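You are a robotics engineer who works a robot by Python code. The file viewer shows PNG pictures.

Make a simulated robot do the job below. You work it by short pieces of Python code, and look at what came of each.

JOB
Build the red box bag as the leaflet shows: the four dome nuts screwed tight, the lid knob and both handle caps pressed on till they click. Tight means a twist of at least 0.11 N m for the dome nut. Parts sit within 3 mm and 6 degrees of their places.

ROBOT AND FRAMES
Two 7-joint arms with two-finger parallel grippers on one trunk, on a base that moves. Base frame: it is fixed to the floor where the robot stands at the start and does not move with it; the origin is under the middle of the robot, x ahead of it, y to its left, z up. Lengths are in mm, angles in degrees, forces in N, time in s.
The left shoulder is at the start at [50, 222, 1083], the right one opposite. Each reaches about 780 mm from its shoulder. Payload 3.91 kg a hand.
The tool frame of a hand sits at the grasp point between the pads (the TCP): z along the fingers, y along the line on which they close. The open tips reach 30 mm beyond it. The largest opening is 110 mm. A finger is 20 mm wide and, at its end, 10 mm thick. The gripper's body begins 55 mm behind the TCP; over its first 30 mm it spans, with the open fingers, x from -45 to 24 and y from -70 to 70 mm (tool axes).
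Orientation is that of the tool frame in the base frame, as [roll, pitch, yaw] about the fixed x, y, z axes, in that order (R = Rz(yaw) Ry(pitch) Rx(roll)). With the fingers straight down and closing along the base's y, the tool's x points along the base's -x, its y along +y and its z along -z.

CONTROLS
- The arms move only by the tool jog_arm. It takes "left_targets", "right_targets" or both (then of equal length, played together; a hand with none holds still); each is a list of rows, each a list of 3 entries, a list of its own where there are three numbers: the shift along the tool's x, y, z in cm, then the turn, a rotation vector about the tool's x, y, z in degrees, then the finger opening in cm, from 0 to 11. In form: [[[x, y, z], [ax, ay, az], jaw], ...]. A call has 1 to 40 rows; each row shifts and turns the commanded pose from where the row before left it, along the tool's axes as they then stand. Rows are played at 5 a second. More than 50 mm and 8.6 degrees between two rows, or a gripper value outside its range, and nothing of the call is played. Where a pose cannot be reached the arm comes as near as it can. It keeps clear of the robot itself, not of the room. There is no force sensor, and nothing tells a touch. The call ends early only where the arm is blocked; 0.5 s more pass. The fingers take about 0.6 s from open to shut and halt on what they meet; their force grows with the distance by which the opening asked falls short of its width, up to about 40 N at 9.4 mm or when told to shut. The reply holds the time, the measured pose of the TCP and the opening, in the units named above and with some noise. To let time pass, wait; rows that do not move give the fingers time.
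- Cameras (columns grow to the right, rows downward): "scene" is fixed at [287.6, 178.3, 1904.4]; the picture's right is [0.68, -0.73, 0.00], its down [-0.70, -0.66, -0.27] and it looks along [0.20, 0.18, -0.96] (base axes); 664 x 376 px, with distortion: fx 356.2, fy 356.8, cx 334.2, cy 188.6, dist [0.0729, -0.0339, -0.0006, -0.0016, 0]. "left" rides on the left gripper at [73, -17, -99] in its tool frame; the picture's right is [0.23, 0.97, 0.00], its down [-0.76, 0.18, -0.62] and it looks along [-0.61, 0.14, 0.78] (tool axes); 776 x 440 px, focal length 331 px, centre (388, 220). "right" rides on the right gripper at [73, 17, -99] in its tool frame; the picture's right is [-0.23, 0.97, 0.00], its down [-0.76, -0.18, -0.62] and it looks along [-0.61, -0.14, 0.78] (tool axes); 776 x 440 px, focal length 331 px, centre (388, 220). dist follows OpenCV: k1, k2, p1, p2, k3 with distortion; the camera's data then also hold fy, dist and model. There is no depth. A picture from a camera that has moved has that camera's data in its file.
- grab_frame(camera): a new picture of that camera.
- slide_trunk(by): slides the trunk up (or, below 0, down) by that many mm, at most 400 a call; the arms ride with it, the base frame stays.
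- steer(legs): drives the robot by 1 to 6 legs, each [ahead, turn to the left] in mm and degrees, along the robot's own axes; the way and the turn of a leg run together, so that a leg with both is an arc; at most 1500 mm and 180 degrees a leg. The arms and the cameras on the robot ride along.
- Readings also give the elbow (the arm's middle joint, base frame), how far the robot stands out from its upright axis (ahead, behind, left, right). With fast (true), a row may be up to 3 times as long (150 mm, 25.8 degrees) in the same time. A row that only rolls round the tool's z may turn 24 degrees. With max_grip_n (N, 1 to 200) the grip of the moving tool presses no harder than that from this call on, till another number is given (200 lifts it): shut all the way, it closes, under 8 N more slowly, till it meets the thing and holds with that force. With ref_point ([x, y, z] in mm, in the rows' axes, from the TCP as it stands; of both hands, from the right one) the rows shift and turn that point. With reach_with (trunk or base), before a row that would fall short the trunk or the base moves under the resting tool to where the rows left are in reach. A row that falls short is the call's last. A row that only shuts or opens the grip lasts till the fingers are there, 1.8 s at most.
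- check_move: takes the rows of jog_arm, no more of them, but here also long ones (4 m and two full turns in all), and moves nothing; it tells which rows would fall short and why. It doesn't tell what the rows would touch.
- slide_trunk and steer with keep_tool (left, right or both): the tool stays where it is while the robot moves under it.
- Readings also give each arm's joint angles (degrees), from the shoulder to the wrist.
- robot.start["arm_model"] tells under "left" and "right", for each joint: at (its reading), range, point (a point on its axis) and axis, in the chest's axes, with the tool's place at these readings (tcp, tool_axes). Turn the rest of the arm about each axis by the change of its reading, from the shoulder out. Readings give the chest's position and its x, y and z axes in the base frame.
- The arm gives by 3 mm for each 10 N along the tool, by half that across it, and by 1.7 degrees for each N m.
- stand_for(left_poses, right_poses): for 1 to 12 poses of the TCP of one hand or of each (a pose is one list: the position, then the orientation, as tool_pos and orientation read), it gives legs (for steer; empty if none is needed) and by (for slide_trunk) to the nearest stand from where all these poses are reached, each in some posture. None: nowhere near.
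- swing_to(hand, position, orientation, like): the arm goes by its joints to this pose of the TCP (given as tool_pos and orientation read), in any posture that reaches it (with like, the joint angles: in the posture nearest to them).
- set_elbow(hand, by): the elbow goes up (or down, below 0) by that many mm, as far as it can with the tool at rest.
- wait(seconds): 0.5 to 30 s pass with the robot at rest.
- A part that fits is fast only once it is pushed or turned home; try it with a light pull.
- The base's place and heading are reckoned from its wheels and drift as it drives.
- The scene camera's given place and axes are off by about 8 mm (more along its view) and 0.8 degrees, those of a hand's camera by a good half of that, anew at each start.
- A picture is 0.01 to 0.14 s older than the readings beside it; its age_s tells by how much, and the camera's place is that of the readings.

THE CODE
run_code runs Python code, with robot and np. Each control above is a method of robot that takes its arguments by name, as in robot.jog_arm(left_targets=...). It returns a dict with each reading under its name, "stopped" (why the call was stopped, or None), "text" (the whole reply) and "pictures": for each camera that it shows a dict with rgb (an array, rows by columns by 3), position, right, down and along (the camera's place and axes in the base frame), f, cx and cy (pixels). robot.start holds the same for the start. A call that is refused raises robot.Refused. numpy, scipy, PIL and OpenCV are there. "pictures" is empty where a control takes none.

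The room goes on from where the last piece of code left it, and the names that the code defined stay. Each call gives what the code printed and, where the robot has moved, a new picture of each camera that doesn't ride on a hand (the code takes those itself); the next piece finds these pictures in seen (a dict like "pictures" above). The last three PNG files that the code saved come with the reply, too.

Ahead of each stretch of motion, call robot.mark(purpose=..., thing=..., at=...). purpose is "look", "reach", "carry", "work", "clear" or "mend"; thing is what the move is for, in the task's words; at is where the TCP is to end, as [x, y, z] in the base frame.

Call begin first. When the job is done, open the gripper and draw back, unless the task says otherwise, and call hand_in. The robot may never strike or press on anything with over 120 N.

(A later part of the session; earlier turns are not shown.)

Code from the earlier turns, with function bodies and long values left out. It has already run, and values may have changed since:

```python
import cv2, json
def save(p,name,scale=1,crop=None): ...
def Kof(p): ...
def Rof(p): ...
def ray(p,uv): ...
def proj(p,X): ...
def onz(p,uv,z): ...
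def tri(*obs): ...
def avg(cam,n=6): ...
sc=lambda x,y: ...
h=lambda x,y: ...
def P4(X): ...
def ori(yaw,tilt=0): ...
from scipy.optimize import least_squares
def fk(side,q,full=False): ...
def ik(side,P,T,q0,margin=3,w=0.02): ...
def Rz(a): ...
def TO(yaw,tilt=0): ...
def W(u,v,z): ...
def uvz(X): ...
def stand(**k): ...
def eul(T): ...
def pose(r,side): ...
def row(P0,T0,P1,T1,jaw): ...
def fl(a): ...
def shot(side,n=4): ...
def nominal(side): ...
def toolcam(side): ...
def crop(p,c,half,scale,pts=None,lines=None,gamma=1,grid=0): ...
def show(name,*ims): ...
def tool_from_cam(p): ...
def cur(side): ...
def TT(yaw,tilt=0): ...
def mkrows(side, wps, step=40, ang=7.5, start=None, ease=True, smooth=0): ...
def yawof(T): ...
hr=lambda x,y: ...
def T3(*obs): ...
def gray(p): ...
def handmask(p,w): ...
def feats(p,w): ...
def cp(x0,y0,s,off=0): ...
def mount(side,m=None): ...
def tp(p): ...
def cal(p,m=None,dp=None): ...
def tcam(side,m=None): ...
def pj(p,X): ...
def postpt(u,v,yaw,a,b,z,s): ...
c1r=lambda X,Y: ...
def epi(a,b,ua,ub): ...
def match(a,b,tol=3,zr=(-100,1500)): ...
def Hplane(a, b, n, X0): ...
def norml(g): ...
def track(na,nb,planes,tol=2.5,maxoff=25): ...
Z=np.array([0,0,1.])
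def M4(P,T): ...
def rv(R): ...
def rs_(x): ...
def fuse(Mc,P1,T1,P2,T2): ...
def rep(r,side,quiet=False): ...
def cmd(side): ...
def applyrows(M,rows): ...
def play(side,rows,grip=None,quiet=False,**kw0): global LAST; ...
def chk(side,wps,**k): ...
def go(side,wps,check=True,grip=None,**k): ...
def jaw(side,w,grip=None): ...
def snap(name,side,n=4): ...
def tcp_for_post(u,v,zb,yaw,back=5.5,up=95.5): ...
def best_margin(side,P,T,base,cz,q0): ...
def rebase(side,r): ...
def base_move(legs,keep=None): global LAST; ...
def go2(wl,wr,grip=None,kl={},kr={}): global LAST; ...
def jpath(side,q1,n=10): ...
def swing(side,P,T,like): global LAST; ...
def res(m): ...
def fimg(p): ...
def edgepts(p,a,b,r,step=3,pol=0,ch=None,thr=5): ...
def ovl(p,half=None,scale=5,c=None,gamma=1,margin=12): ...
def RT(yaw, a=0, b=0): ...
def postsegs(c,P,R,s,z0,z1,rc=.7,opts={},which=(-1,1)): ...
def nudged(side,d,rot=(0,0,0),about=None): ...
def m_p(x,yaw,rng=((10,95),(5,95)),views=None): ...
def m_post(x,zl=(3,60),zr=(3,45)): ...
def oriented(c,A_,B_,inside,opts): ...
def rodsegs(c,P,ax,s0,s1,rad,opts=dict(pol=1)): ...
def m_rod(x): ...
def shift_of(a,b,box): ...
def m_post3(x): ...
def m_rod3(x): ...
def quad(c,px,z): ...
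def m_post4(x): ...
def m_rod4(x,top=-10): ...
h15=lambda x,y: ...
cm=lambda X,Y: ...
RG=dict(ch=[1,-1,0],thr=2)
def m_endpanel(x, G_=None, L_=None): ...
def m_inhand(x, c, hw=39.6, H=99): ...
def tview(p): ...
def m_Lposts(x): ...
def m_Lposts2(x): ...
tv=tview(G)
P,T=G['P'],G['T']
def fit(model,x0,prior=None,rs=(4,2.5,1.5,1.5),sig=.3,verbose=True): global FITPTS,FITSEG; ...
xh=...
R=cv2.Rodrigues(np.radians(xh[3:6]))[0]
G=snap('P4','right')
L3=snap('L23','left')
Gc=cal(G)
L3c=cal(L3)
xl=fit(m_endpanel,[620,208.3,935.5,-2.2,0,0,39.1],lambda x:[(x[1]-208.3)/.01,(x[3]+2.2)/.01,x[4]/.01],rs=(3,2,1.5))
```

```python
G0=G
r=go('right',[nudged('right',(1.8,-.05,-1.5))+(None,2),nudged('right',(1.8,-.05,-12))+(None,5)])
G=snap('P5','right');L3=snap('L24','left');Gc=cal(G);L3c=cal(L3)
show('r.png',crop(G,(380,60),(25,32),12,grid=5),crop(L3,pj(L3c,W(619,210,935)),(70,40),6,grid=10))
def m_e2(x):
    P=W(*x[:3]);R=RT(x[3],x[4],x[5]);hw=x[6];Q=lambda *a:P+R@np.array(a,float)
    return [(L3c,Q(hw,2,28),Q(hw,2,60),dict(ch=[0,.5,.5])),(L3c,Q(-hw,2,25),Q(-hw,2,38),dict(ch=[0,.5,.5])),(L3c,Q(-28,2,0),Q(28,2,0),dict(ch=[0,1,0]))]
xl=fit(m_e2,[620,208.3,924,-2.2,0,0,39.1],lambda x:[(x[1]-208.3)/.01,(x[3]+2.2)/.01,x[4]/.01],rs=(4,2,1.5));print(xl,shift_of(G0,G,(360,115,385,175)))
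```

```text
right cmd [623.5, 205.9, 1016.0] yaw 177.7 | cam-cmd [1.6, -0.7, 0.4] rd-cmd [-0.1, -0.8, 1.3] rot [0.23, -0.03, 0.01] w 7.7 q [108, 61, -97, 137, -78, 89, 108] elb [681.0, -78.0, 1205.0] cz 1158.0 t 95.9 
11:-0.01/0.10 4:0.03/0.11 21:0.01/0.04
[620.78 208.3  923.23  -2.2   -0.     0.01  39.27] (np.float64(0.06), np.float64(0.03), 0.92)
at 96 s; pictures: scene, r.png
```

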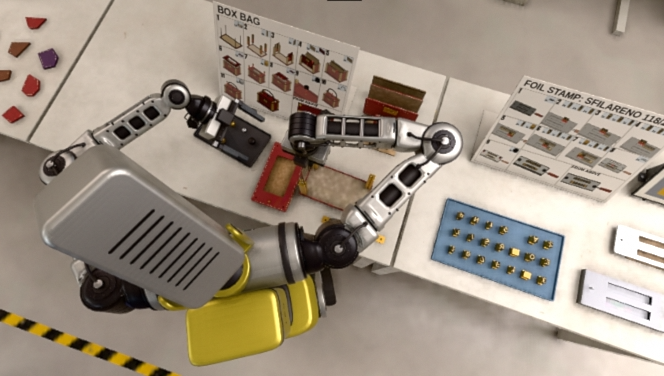

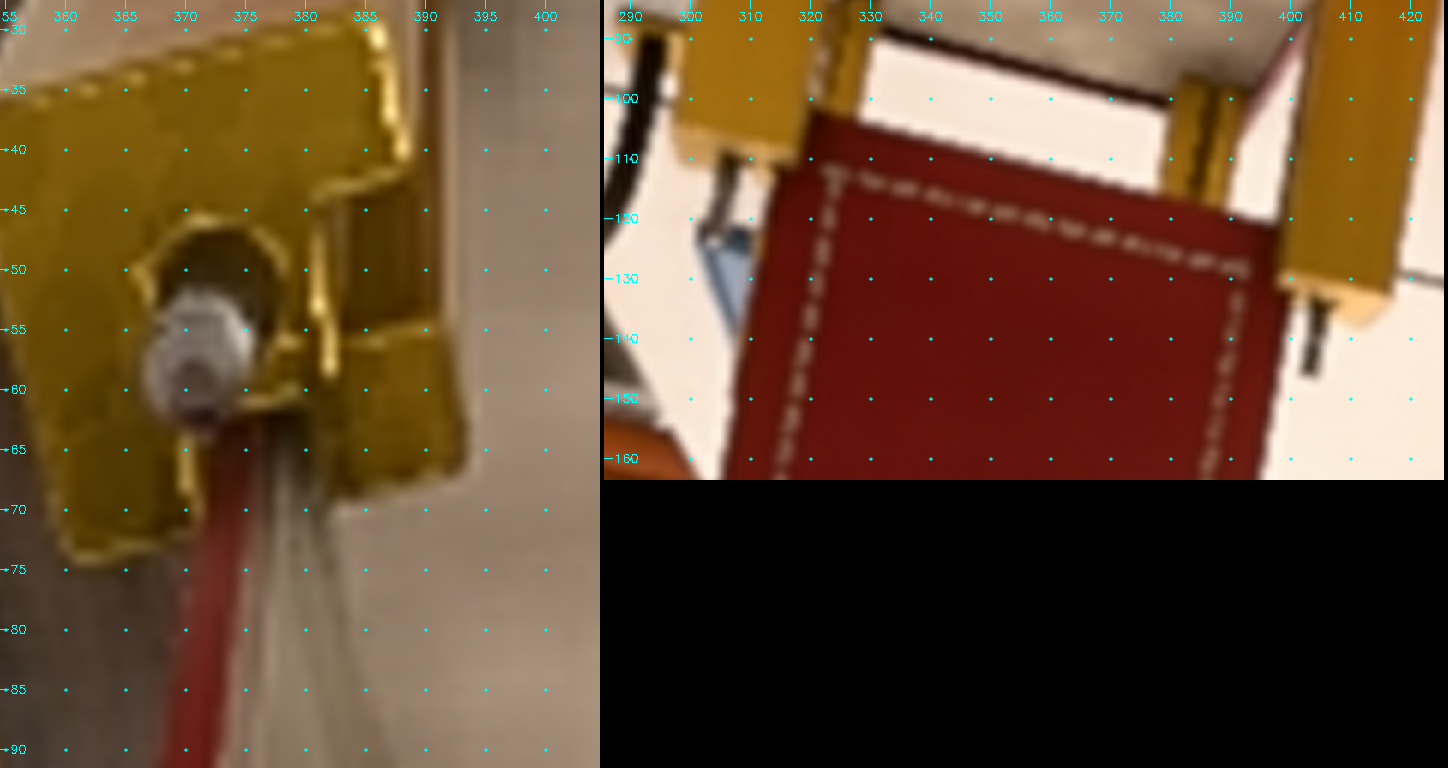

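```python
r=go('right',[nudged('right',(-.6,0,-80))+(None,18),nudged('right',(-.6,0,-93))+(None,8)])
G=snap('P6','right');L3=snap('L25','left');Gc=cal(G);L3c=cal(L3)
print(shift_of(G0,G,(375,160,400,215)))
show('r.png',crop(G,(385,140),(50,70),6,grid=10,gamma=.7),crop(L3,pj(L3c,W(619,210,890)),(80,75),5,grid=10))
```

```text
right cmd [622.9, 205.9, 923.0] yaw 177.7 | cam-cmd [0.5, -0.1, 2.8] rd-cmd [0.2, 0.2, 3.8] rot [0.26, 0.02, 0.03] w 7.7 q [95, 60, -107, 137, -98, 79, 110] elb [690.0, -70.0, 1172.0] cz 1162.6 t 97.8 
(np.float64(0.05), np.float64(0.05), 0.99)
at 98 s; pictures: scene, r.png
```

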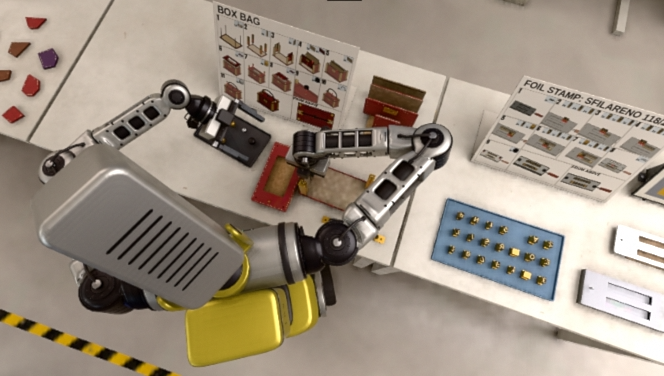

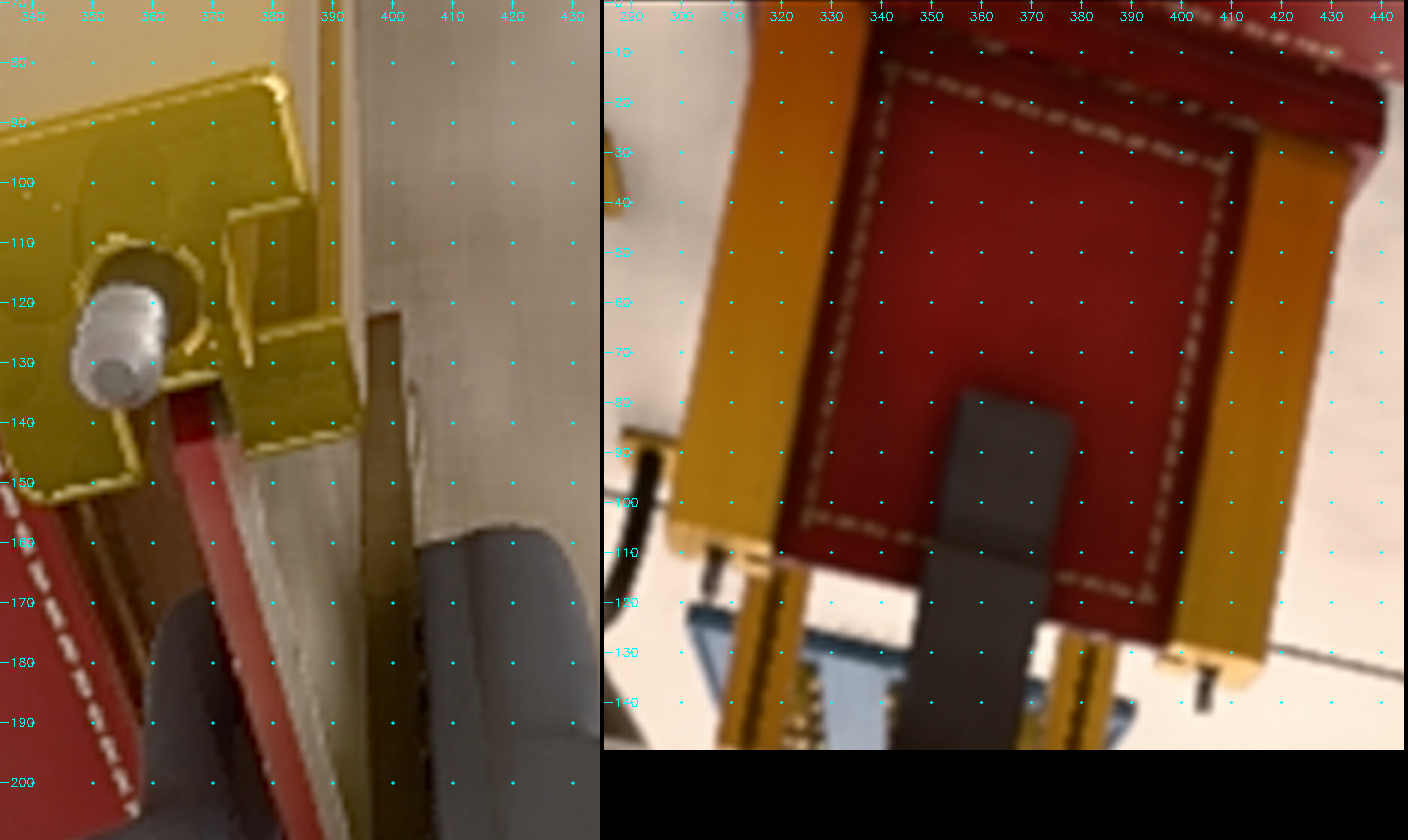

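```python
robot.mark(purpose='clear',thing='first end panel',at=fl(W(623,206,990)))
play('right',[[[0,0,-.15],[0,0,0],2.6]],quiet=True)
robot.mark(purpose='reach',thing='second end panel',at=fl(W(855,34,923)))
P,T=cmd('right')
wps=[(P+W(0,0,64),None,28,28),(W(740,120,1005),TT(-135,-10),28),(W(855.5,34.4,975),TT(-90.4,-20),28),(W(855,34.4,923),None,24,18)]
print(chk('right',wps+[(W(855,34,1040),None),(W(617.5,32.3,1046),TT(-2.3,-20)),(W(617.5,32.3,925),None)])[1])
r=go('right',wps)
G=snap('Q1','right');Gc=cal(G)
show('r.png',crop(G,(400,170),(100,135),3.3,grid=20,gamma=.8))
```

```text
every row is in reach
right cmd [855.0, 34.4, 923.0] yaw -90.4 | cam-cmd [1.2, -1.5, 0.4] rd-cmd [-0.1, -1.0, 0.2] rot [0.28, -0.05, -0.13] w 24.3 q [91, 86, -102, 89, -72, 68, -61] elb [609.0, -177.0, 1155.0] cz 1159.9 t 102.6
at 103 s; pictures: scene, r.png
```

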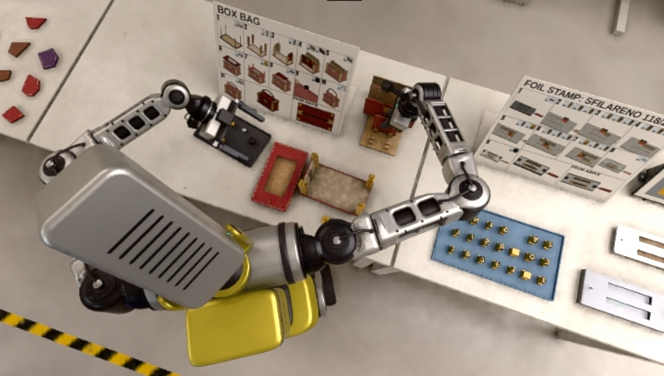

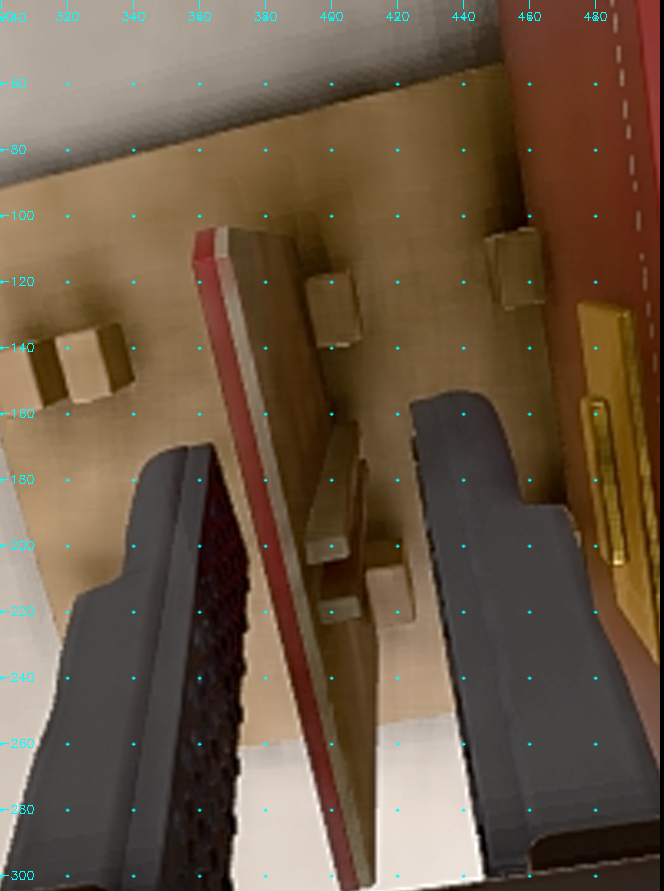

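```python
jaw('right',0)
Q2=snap('Q2','right')
robot.mark(purpose='carry',thing='second end panel into the right posts',at=fl(W(618,32,925)))
P,T=cmd('right')
wps=[(P+W(0,0,30),None,None,18),(W(825,34,1010),TT(-82,-20)),(W(730,33,1050),TT(-45,-20)),(W(619,32.3,1046),TT(-2.3,-20))]
r=go('right',wps,smooth=1)
G=snap('Q3','right');L3=snap('L26','left');Gc=cal(G);L3c=cal(L3)
save(G,'r2.png',2)
show('r.png',crop(Q2,(385,150),(35,70),6,grid=10,gamma=.8),crop(G,(385,150),(35,70),6,grid=10,gamma=.8),crop(L3,pj(L3c,W(613,30,945)),(50,45),7,grid=10))
```

```text
right cmd [855.0, 34.4, 923.0] yaw -90.4 | cam-cmd [0.6, 0.3, 2.0] rd-cmd [-0.8, -0.4, -0.1] rot [0.3, -0.02, -0.08] w 7.3 q [91, 86, -102, 89, -72, 68, -60] elb [609.0, -177.0, 1155.0] cz 1159.9 t 103.2 
right cmd [619.0, 32.3, 1046.0] yaw -2.3 | cam-cmd [-0.1, 1.1, -1.3] rd-cmd [-1.2, -0.2, -0.9] rot [-0.02, 0.14, -0.1] w 7.3 q [110, 100, -92, 133, -61, 112, -107] elb [547.0, -213.0, 1148.0] cz 1157.1 t 106.8
at 107 s; pictures: scene, r2.png, r.png
```

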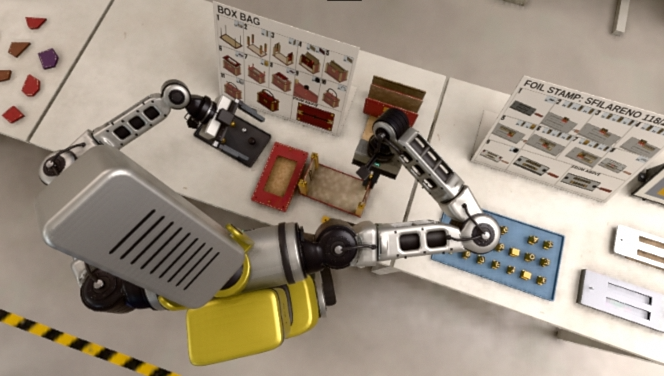

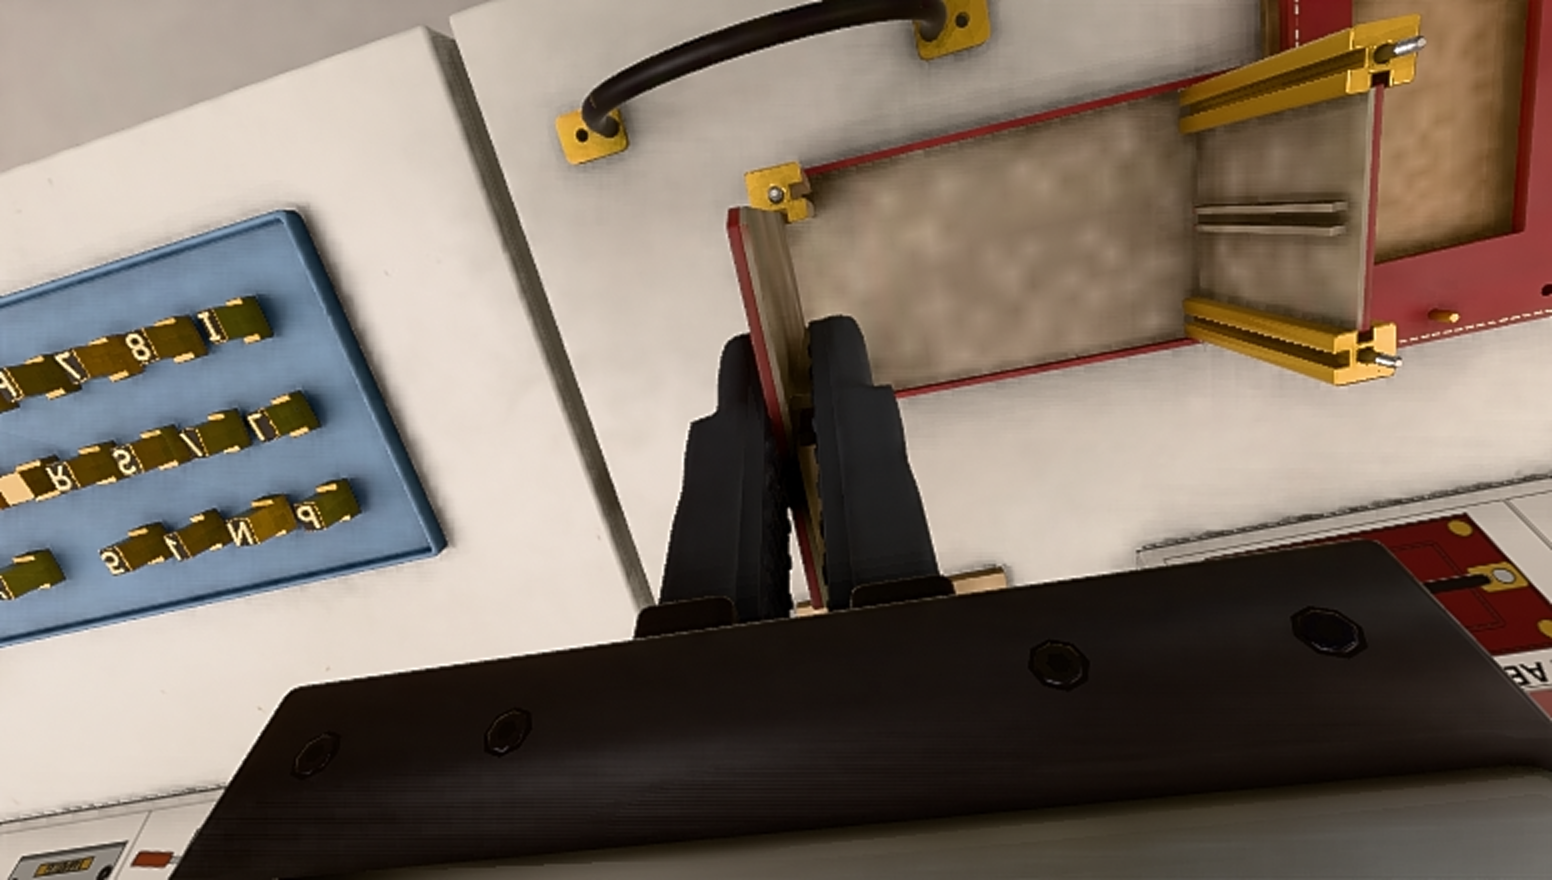

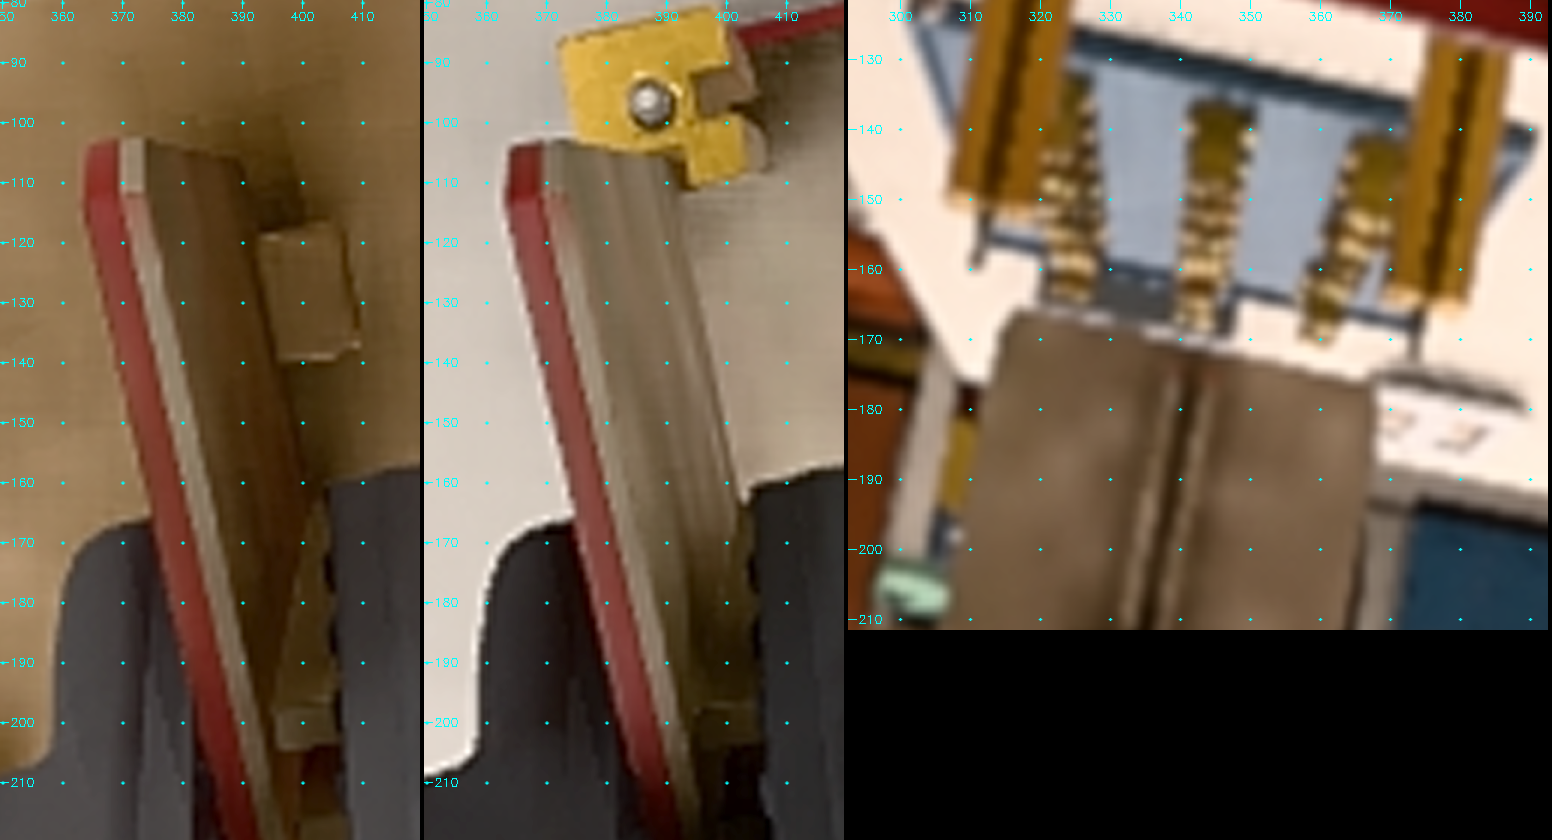

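```python
def m_e3(x):
    P=W(*x[:3]);R=RT(x[3],x[4],x[5]);hw=x[6];Q=lambda *a:P+R@np.array(a,float)
    return [(L3c,Q(hw,2,5),Q(hw,2,22),{}),(L3c,Q(-hw,2,5),Q(-hw,2,50),{}),(L3c,Q(-34,2,0),Q(-28,2,0),{}),(L3c,Q(12,2,0),Q(34,2,0),{})]+rodsegs(L3c,Q(0,4,0),R[:,2],6,55,2.3,dict(pol=1))
xl=fit(m_e3,[613,30,951,-2.3,0,0,39.1],lambda x:[(x[1]-30)/.01,(x[3]+2.3)/.01,x[4]/.01],rs=(4,2,1.5));print(xl);i1=ovl(L3,scale=8)
def m_rp(x):
    o=[]
    for u,v in [(x[0],28.7),(x[1],31.7)]: o+=rodsegs(L3c,W(u,v+7,931),Z,-30,-4,x[2],dict(pol=1,ch=[.6,.5,0]))
    return o
xq=fit(m_rp,[658,568,2.2],rs=(2,1.2));print(xq,xq[:2].mean());i2=ovl(L3,scale=8)
def m_e4(x):
    P=W(*x[:3]);R=RT(x[3],x[4],x[5]);hw=39.3;Q=lambda *a:P+R@np.array(a,float)
    return [(Gc,Q(-33,1.9,0),Q(-3,1.9,0),{}),(Gc,Q(-hw,0,25),Q(-hw,0,90),{}),(Gc,Q(-33,-1.9,99),Q(-18,-1.9,99),RG),(Gc,Q(-33,.4,99),Q(20,.4,99),RG)]
xe=fit(m_e4,[615,30,950,-2.3,0,0],lambda x:[(x[2]-950)/.1,x[5]/.1,(x[3]+2.3)/.5,x[4]/.5],rs=(2.5,1.5,1.2));print(xe);i3=ovl(G,scale=7)
def bagpt(x,a,b,z): return W(x[0],x[1],0)+RT(x[2])@np.array([a,b,z])
def m_rim(x):
    Q=lambda a,b:bagpt(x,a,b,x[4]);hw=x[3]
    return [(Gc,Q(-hw,-70),Q(-hw,65),RG),(Gc,Q(hw,-45),Q(hw,70),RG)]
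xb=fit(m_rim,[618,120,-2.3,57,836],lambda x:[(x[1]-120)/.01,(x[4]-836)/.01],rs=(4,2,1.2));print(xb)
print('rods',uvz(onz(Gc,[(387.2,96.7),h(1420,41),h(1398,361)],943.3)))
print('NR corners',uvz(onz(Gc,[(372.2,86),(399,80.3),(403.8,107.7),(394,111)],931)))
show('r.png',i1,i2,i3);show('r2.png',ovl(G),crop(G,(388,100),(22,22),16,grid=5))
```

```text
3:-0.06/0.10 10:0.07/0.47 1:0.79/0.00 5:-0.02/0.05 11:-0.30/0.08 11:-0.30/0.07
[613.22  30.   950.69  -2.3   -0.    -0.65  39.38]
6:-0.05/0.19 6:-0.03/0.05 6:0.02/0.08 6:0.05/0.10
[657.02 568.01   2.16] 612.5159745343834
15:-0.05/0.09 0 15:-0.68/0.10 38:0.12/0.15
[616.08  29.3  949.99  -2.49  -0.7   -0.  ]
53:-0.00/0.05 41:0.01/0.05
[616.61 120.    -2.46  57.41 836.  ]
rods [[568.66  31.67 943.3 ]
 [575.56 211.53 943.3 ]
 [665.25 207.77 943.3 ]]
NR corners [[559.16  22.91 931.  ]
 [560.32  40.65 931.  ]
 [577.37  39.69 931.  ]
 [577.75  32.91 931.  ]]
at 107 s; pictures: r.png, r2.png
```

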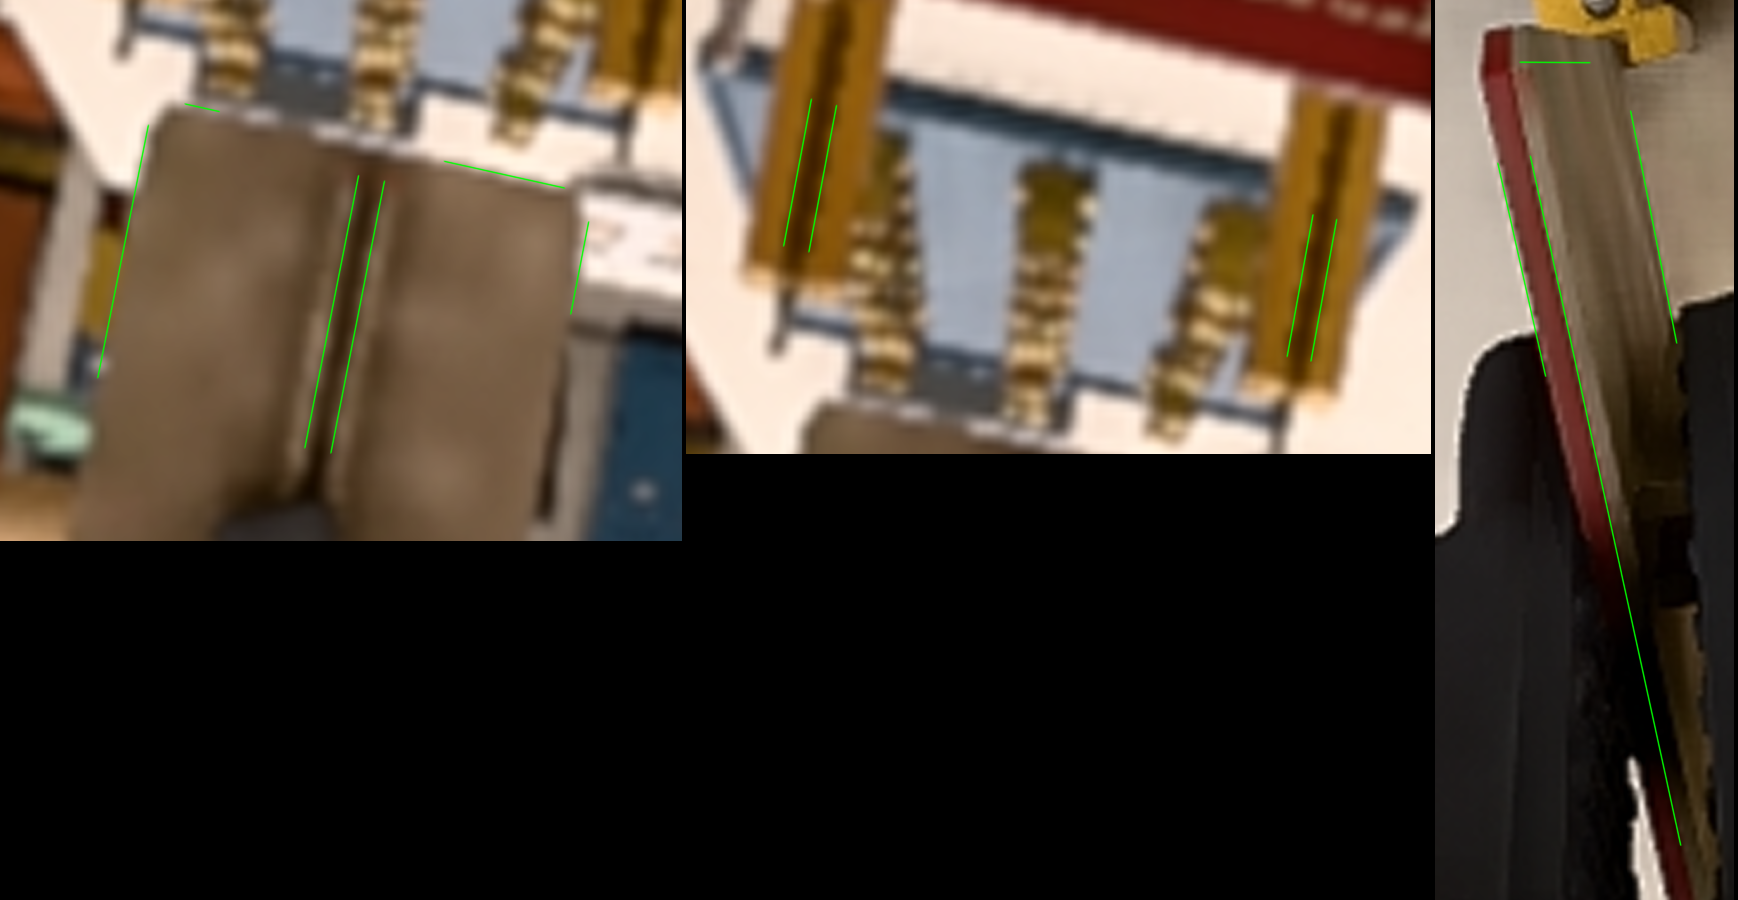

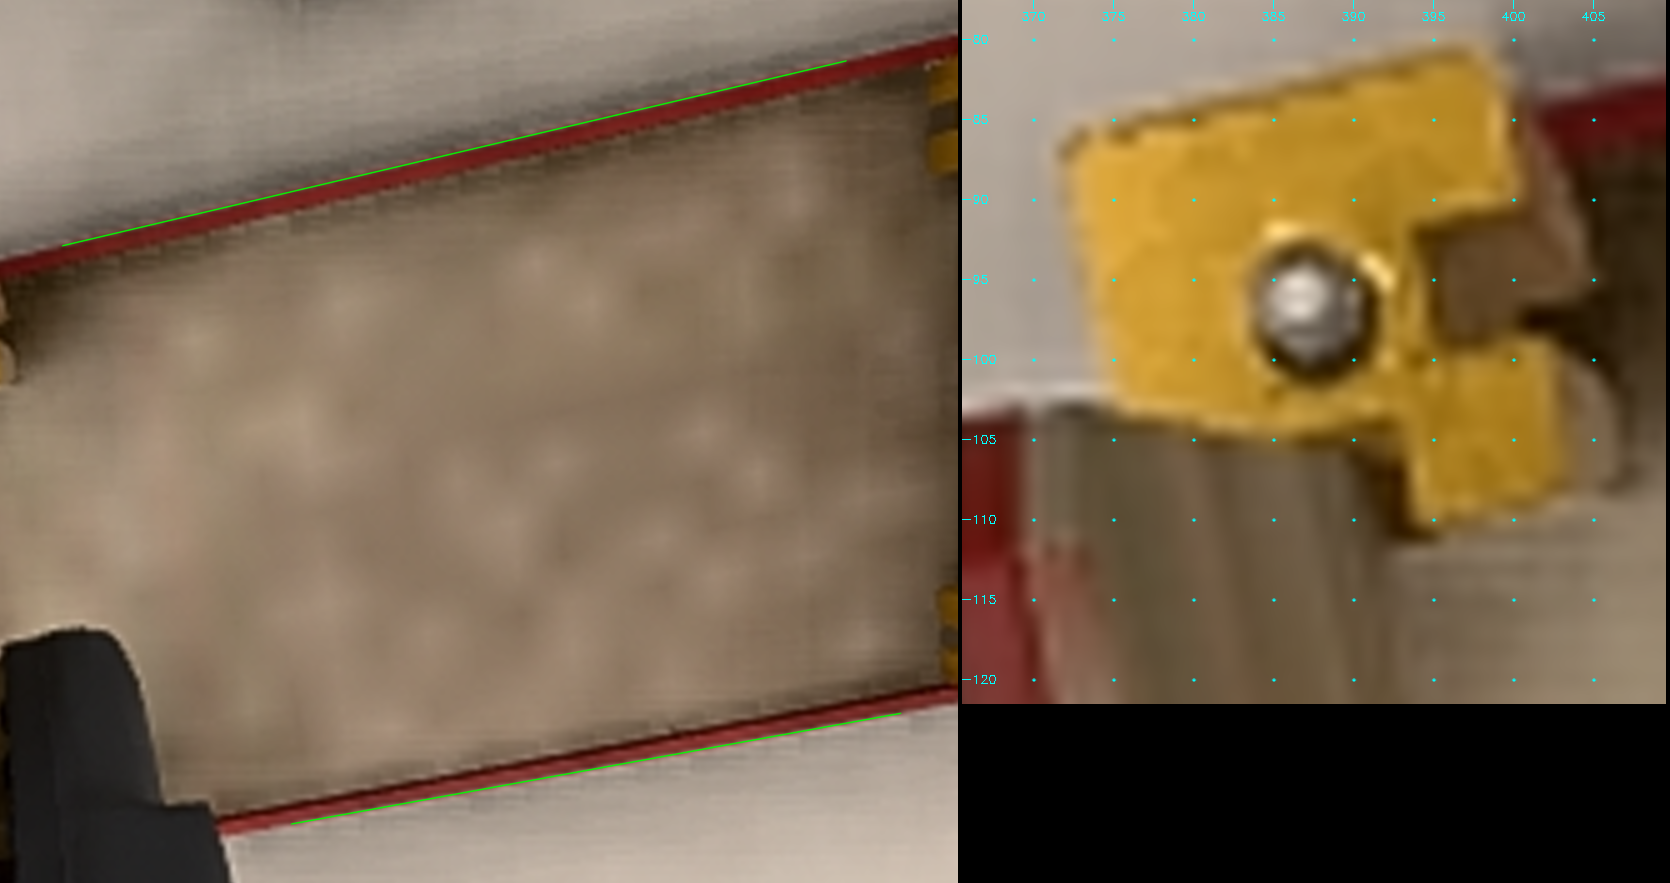

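```python
r=go('right',[nudged('right',(-.5,.15,-16),(.35,.3,0),W(613.5,29.4,950))],step=12)
G=snap('Q4','right');L3=snap('L27','left');Gc=cal(G);L3c=cal(L3)
xl=fit(lambda x:m_e3(x)[1:],[612.6,30,934.7,-2.3,0,0,39.2],lambda x:[(x[1]-30)/.01,(x[3]+2.3)/.01,x[4]/.01,(x[6]-39.2)/.2],rs=(2,1.5));print(xl);i1=ovl(L3,scale=8,margin=16)
xq=fit(m_rp,[657,568,2.2],rs=(2,1.2));print(xq,xq[:2].mean())
xe=fit(m_e4,[614,29.5,934,-2.4,0,0],lambda x:[(x[2]-934)/.1,x[5]/.1,(x[3]+2.3)/.5,x[4]/.5,(x[0]-613.5)/.1],rs=(2,1.5,1.2));print(xe)
show('r.png',i1,crop(G,(388,102),(22,24),16,grid=5))
```

```text
right cmd [619.0, 31.9, 1030.0] yaw -2.3 | cam-cmd [0.2, -0.6, -0.5] rd-cmd [0.6, -0.6, -0.1] rot [0.12, -0.13, -0.2] w 7.3 q [108, 101, -94, 133, -63, 109, -109] elb [541.0, -212.0, 1144.0] cz 1157.1 t 107.6 
10:0.03/0.06 1:-0.63/0.00 5:0.07/0.53 11:-0.35/0.09 11:-0.21/0.25
[613.45  30.   935.16  -2.3   -0.    -0.93  39.25]
6:-0.03/0.16 6:-0.05/0.00 6:0.01/0.06 6:-0.00/0.14
[656.9  567.87   2.14] 612.3847573660773
16:-0.03/0.10 5:-0.09/0.09 15:-0.41/0.15 38:0.25/0.24
[613.6   29.22 933.98  -2.65  -0.26   0.13]
at 108 s; pictures: scene, r.png
```

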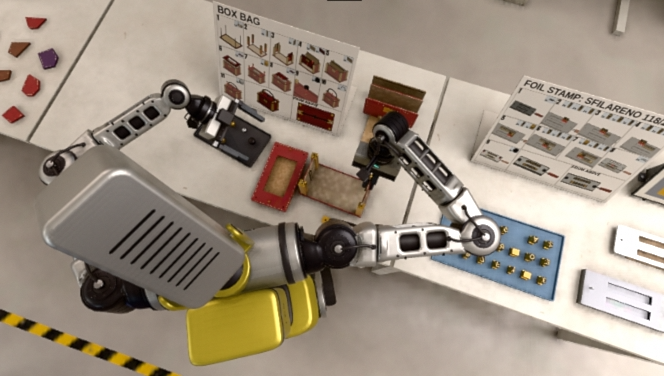

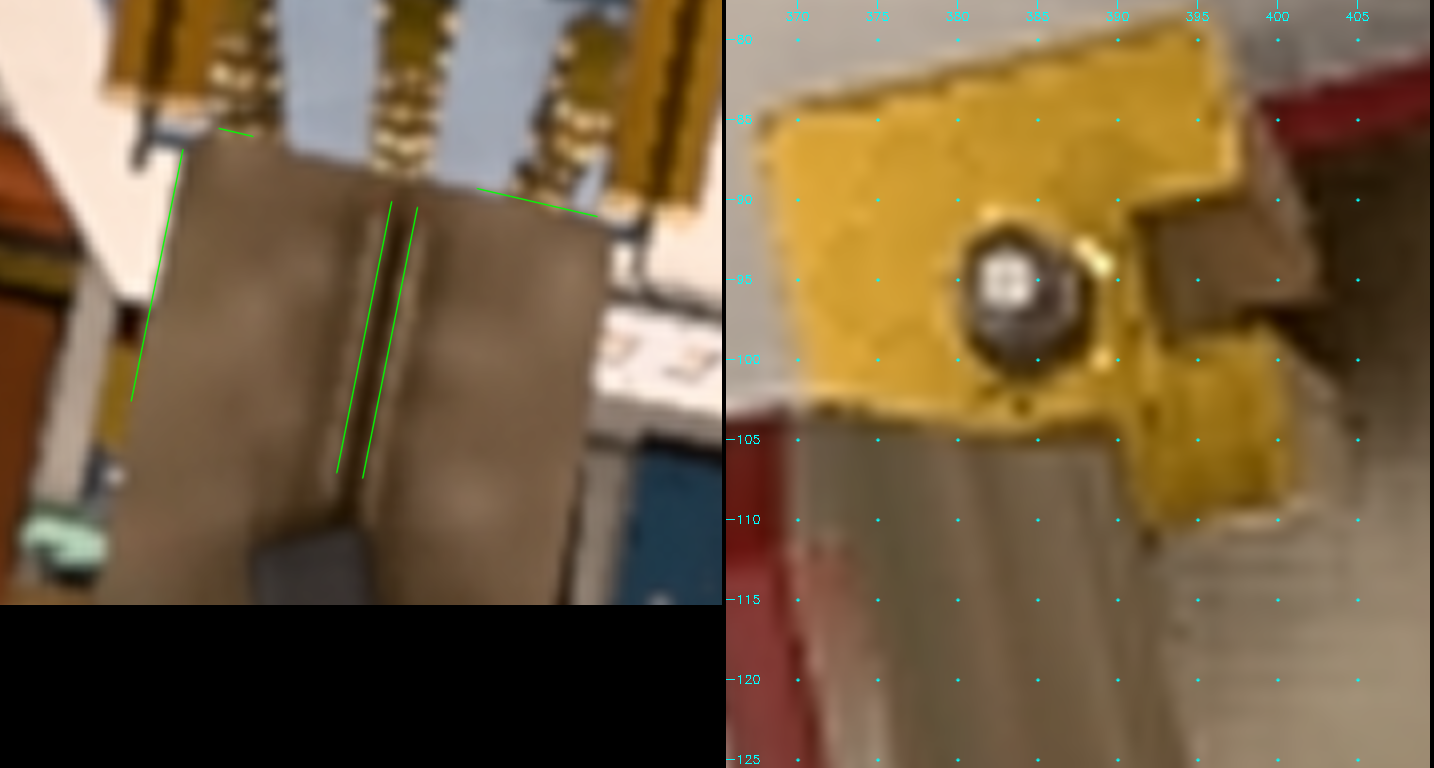

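```python
G0=G
r=go('right',[nudged('right',(-.4,-.15,-13))],step=6)
G=snap('Q5','right');L3=snap('L28','left');Gc=cal(G);L3c=cal(L3)
xl=fit(lambda x:m_e3(x)[3:],[613,30,922,-2.3,0,0,39.2],lambda x:[(x[1]-30)/.01,(x[3]+2.3)/.01,x[4]/.01,(x[6]-39.2)/.2,x[5]/.5],rs=(3,2,1.5));i1=ovl(L3,scale=7,half=(50,35))
sh=shift_of(G0,G,(360,108,385,160));print(xl,sh)
if xl[2]<924 and abs(sh[1])<.7 and abs(sh[0])<1:
    r=go('right',[(W(*uvz(cmd('right')[0])[:2],938),None,None,18),(W(*uvz(cmd('right')[0])[:2],925.5),None,None,8)])
G=snap('Q6','right');L3=snap('L29','left');Gc=cal(G);L3c=cal(L3)
show('r.png',i1,crop(G,(385,120),(40,50),6,grid=10,gamma=.8),crop(L3,pj(L3c,W(613,30,920)),(45,30),6,grid=10))
```

```text
right cmd [618.6, 31.7, 1017.0] yaw -2.3 | cam-cmd [2.5, 0.8, 0.7] rd-cmd [-1.0, -0.6, 0.5] rot [0.14, -0.13, -0.13] w 7.3 q [106, 102, -95, 134, -66, 107, -110] elb [537.0, -215.0, 1143.0] cz 1157.1 t 108.8 
5:0.26/1.21 11:-0.39/0.16 11:-0.23/0.08
[612.1  30.  920.8  -2.3   0.    0.1  39.2] (np.float64(-0.06), np.float64(0.27), 1.0)
right cmd [618.6, 31.7, 925.5] yaw -2.3 | cam-cmd [0.4, 0.0, 1.4] rd-cmd [-0.5, -0.2, 2.3] rot [0.01, -0.1, -0.2] w 7.3 q [100, 102, -112, 133, -81, 91, -116] elb [535.0, -216.0, 1144.0] cz 1160.7 t 110.7
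at 111 s; pictures: scene, r.png
```

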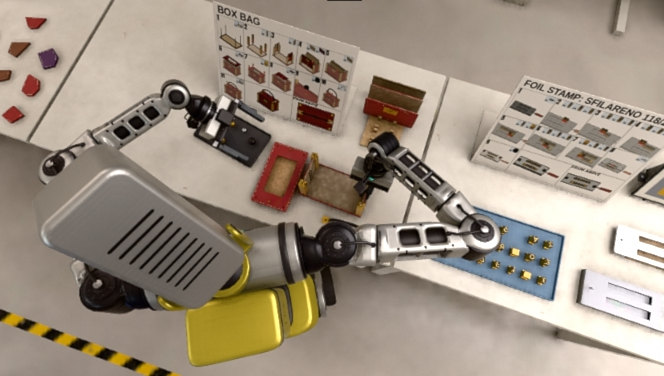

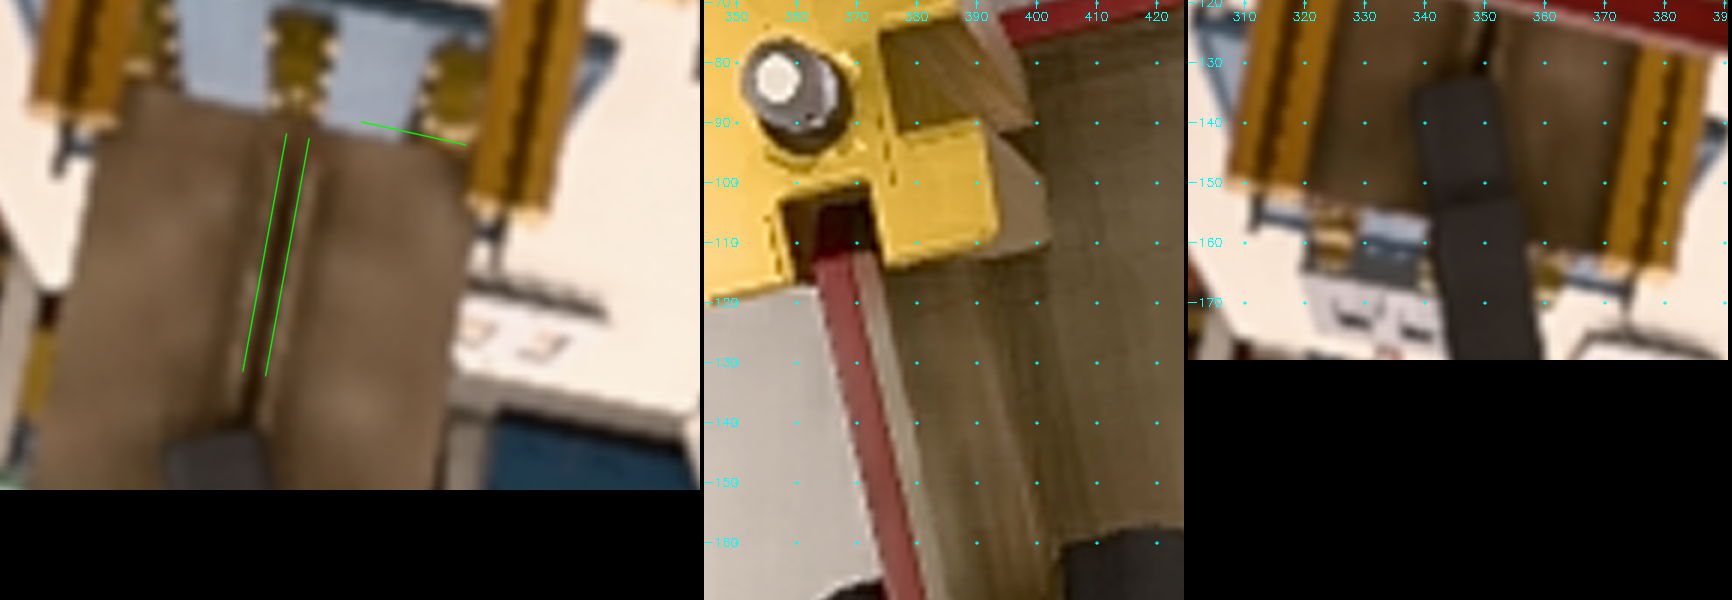

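```python
robot.mark(purpose='clear',thing='second end panel',at=fl(W(619,32,990)))
play('right',[[[0,0,-.1],[0,0,0],2.6]],quiet=True)
robot.mark(purpose='reach',thing='back panel',at=fl(W(944,68,923)))
P,T=cmd('right')
wps=[(P+W(0,0,64),None,28,28),(W(780,45,1005),TT(-45,-15),28),(W(945,68,975),TT(-90.4,-10),26)]
print(chk('right',wps+[(W(944,68,923),None),(W(944,68,1040),None),(W(663,148,1046),TT(-92.3,-10)),(W(663,148,925),None)])[1])
r=go('right',wps)
G=snap('S1','right');Gc=cal(G)
save(G,'r2.png',2)
```

```text
every row is in reach
right cmd [945.0, 68.0, 975.0] yaw -90.4 | cam-cmd [1.9, 0.8, 0.5] rd-cmd [0.4, 0.1, 0.6] rot [0.1, 0.23, -0.08] w 26.6 q [99, 63, -105, 62, -74, 82, -62] elb [683.0, -86.0, 1177.0] cz 1160.6 t 115.0
at 115 s; pictures: scene, r2.png
```

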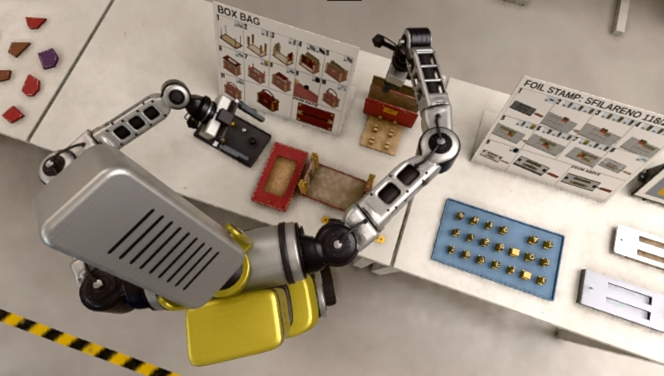

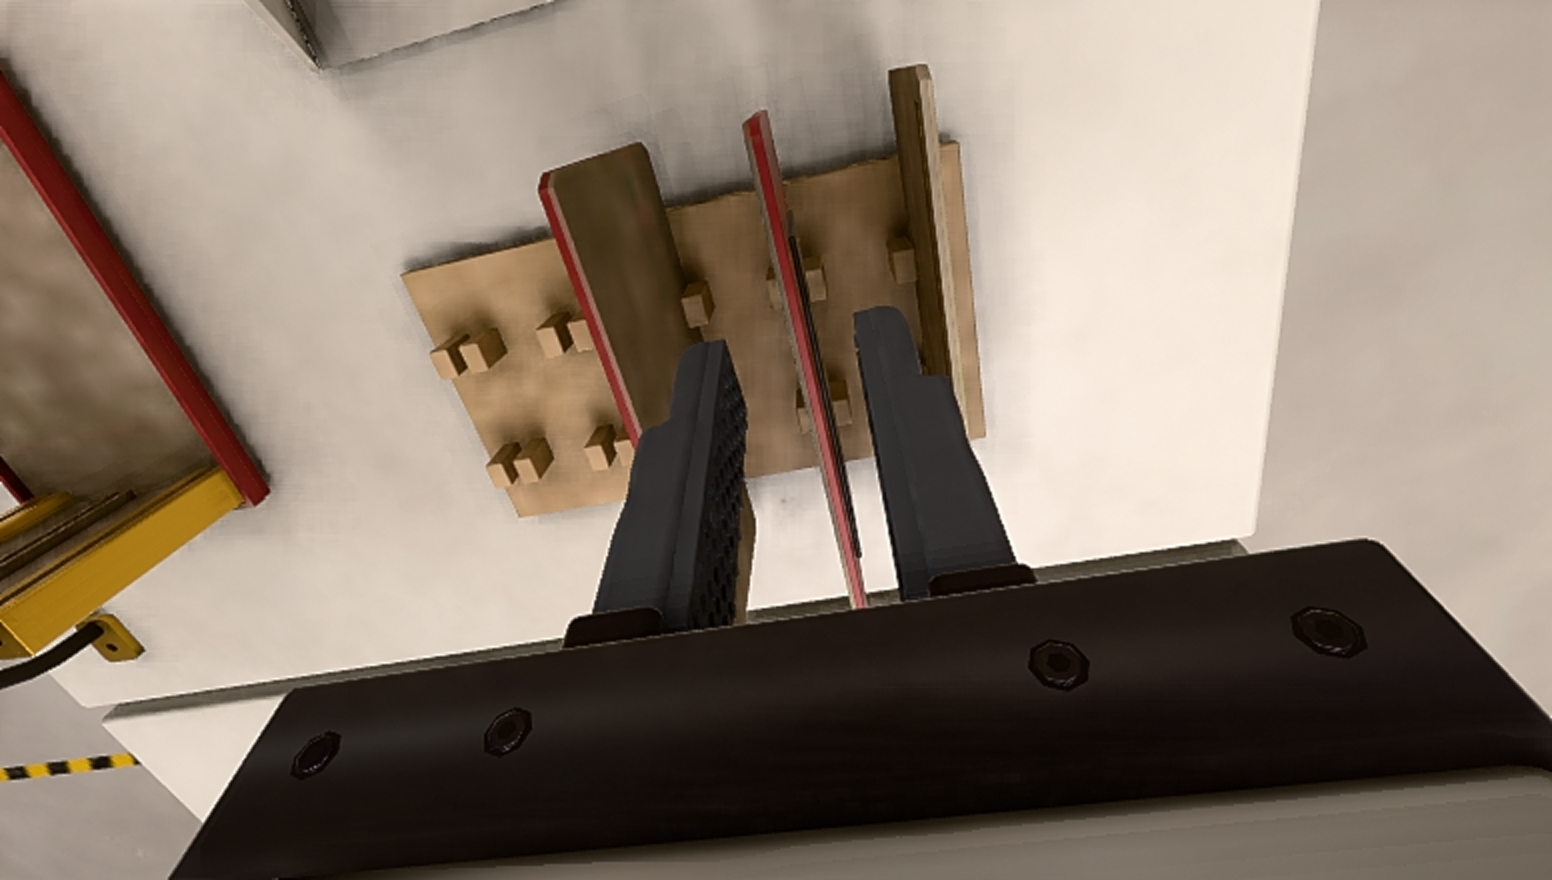

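```python
show('r.png',crop(G,(390,100),(28,55),8,grid=10,gamma=.8),crop(G,(420,260),(24,48),9,grid=10,gamma=.8),crop(G,(460,85),(24,58),7.5,grid=10,gamma=.8))
show('r2.png',crop(G,(305,115),(50,55),8,grid=10,gamma=.8),crop(G,(410,170),(30,55),8,grid=10,gamma=.7))
```

```text
at 115 s; pictures: r.png, r2.png
```

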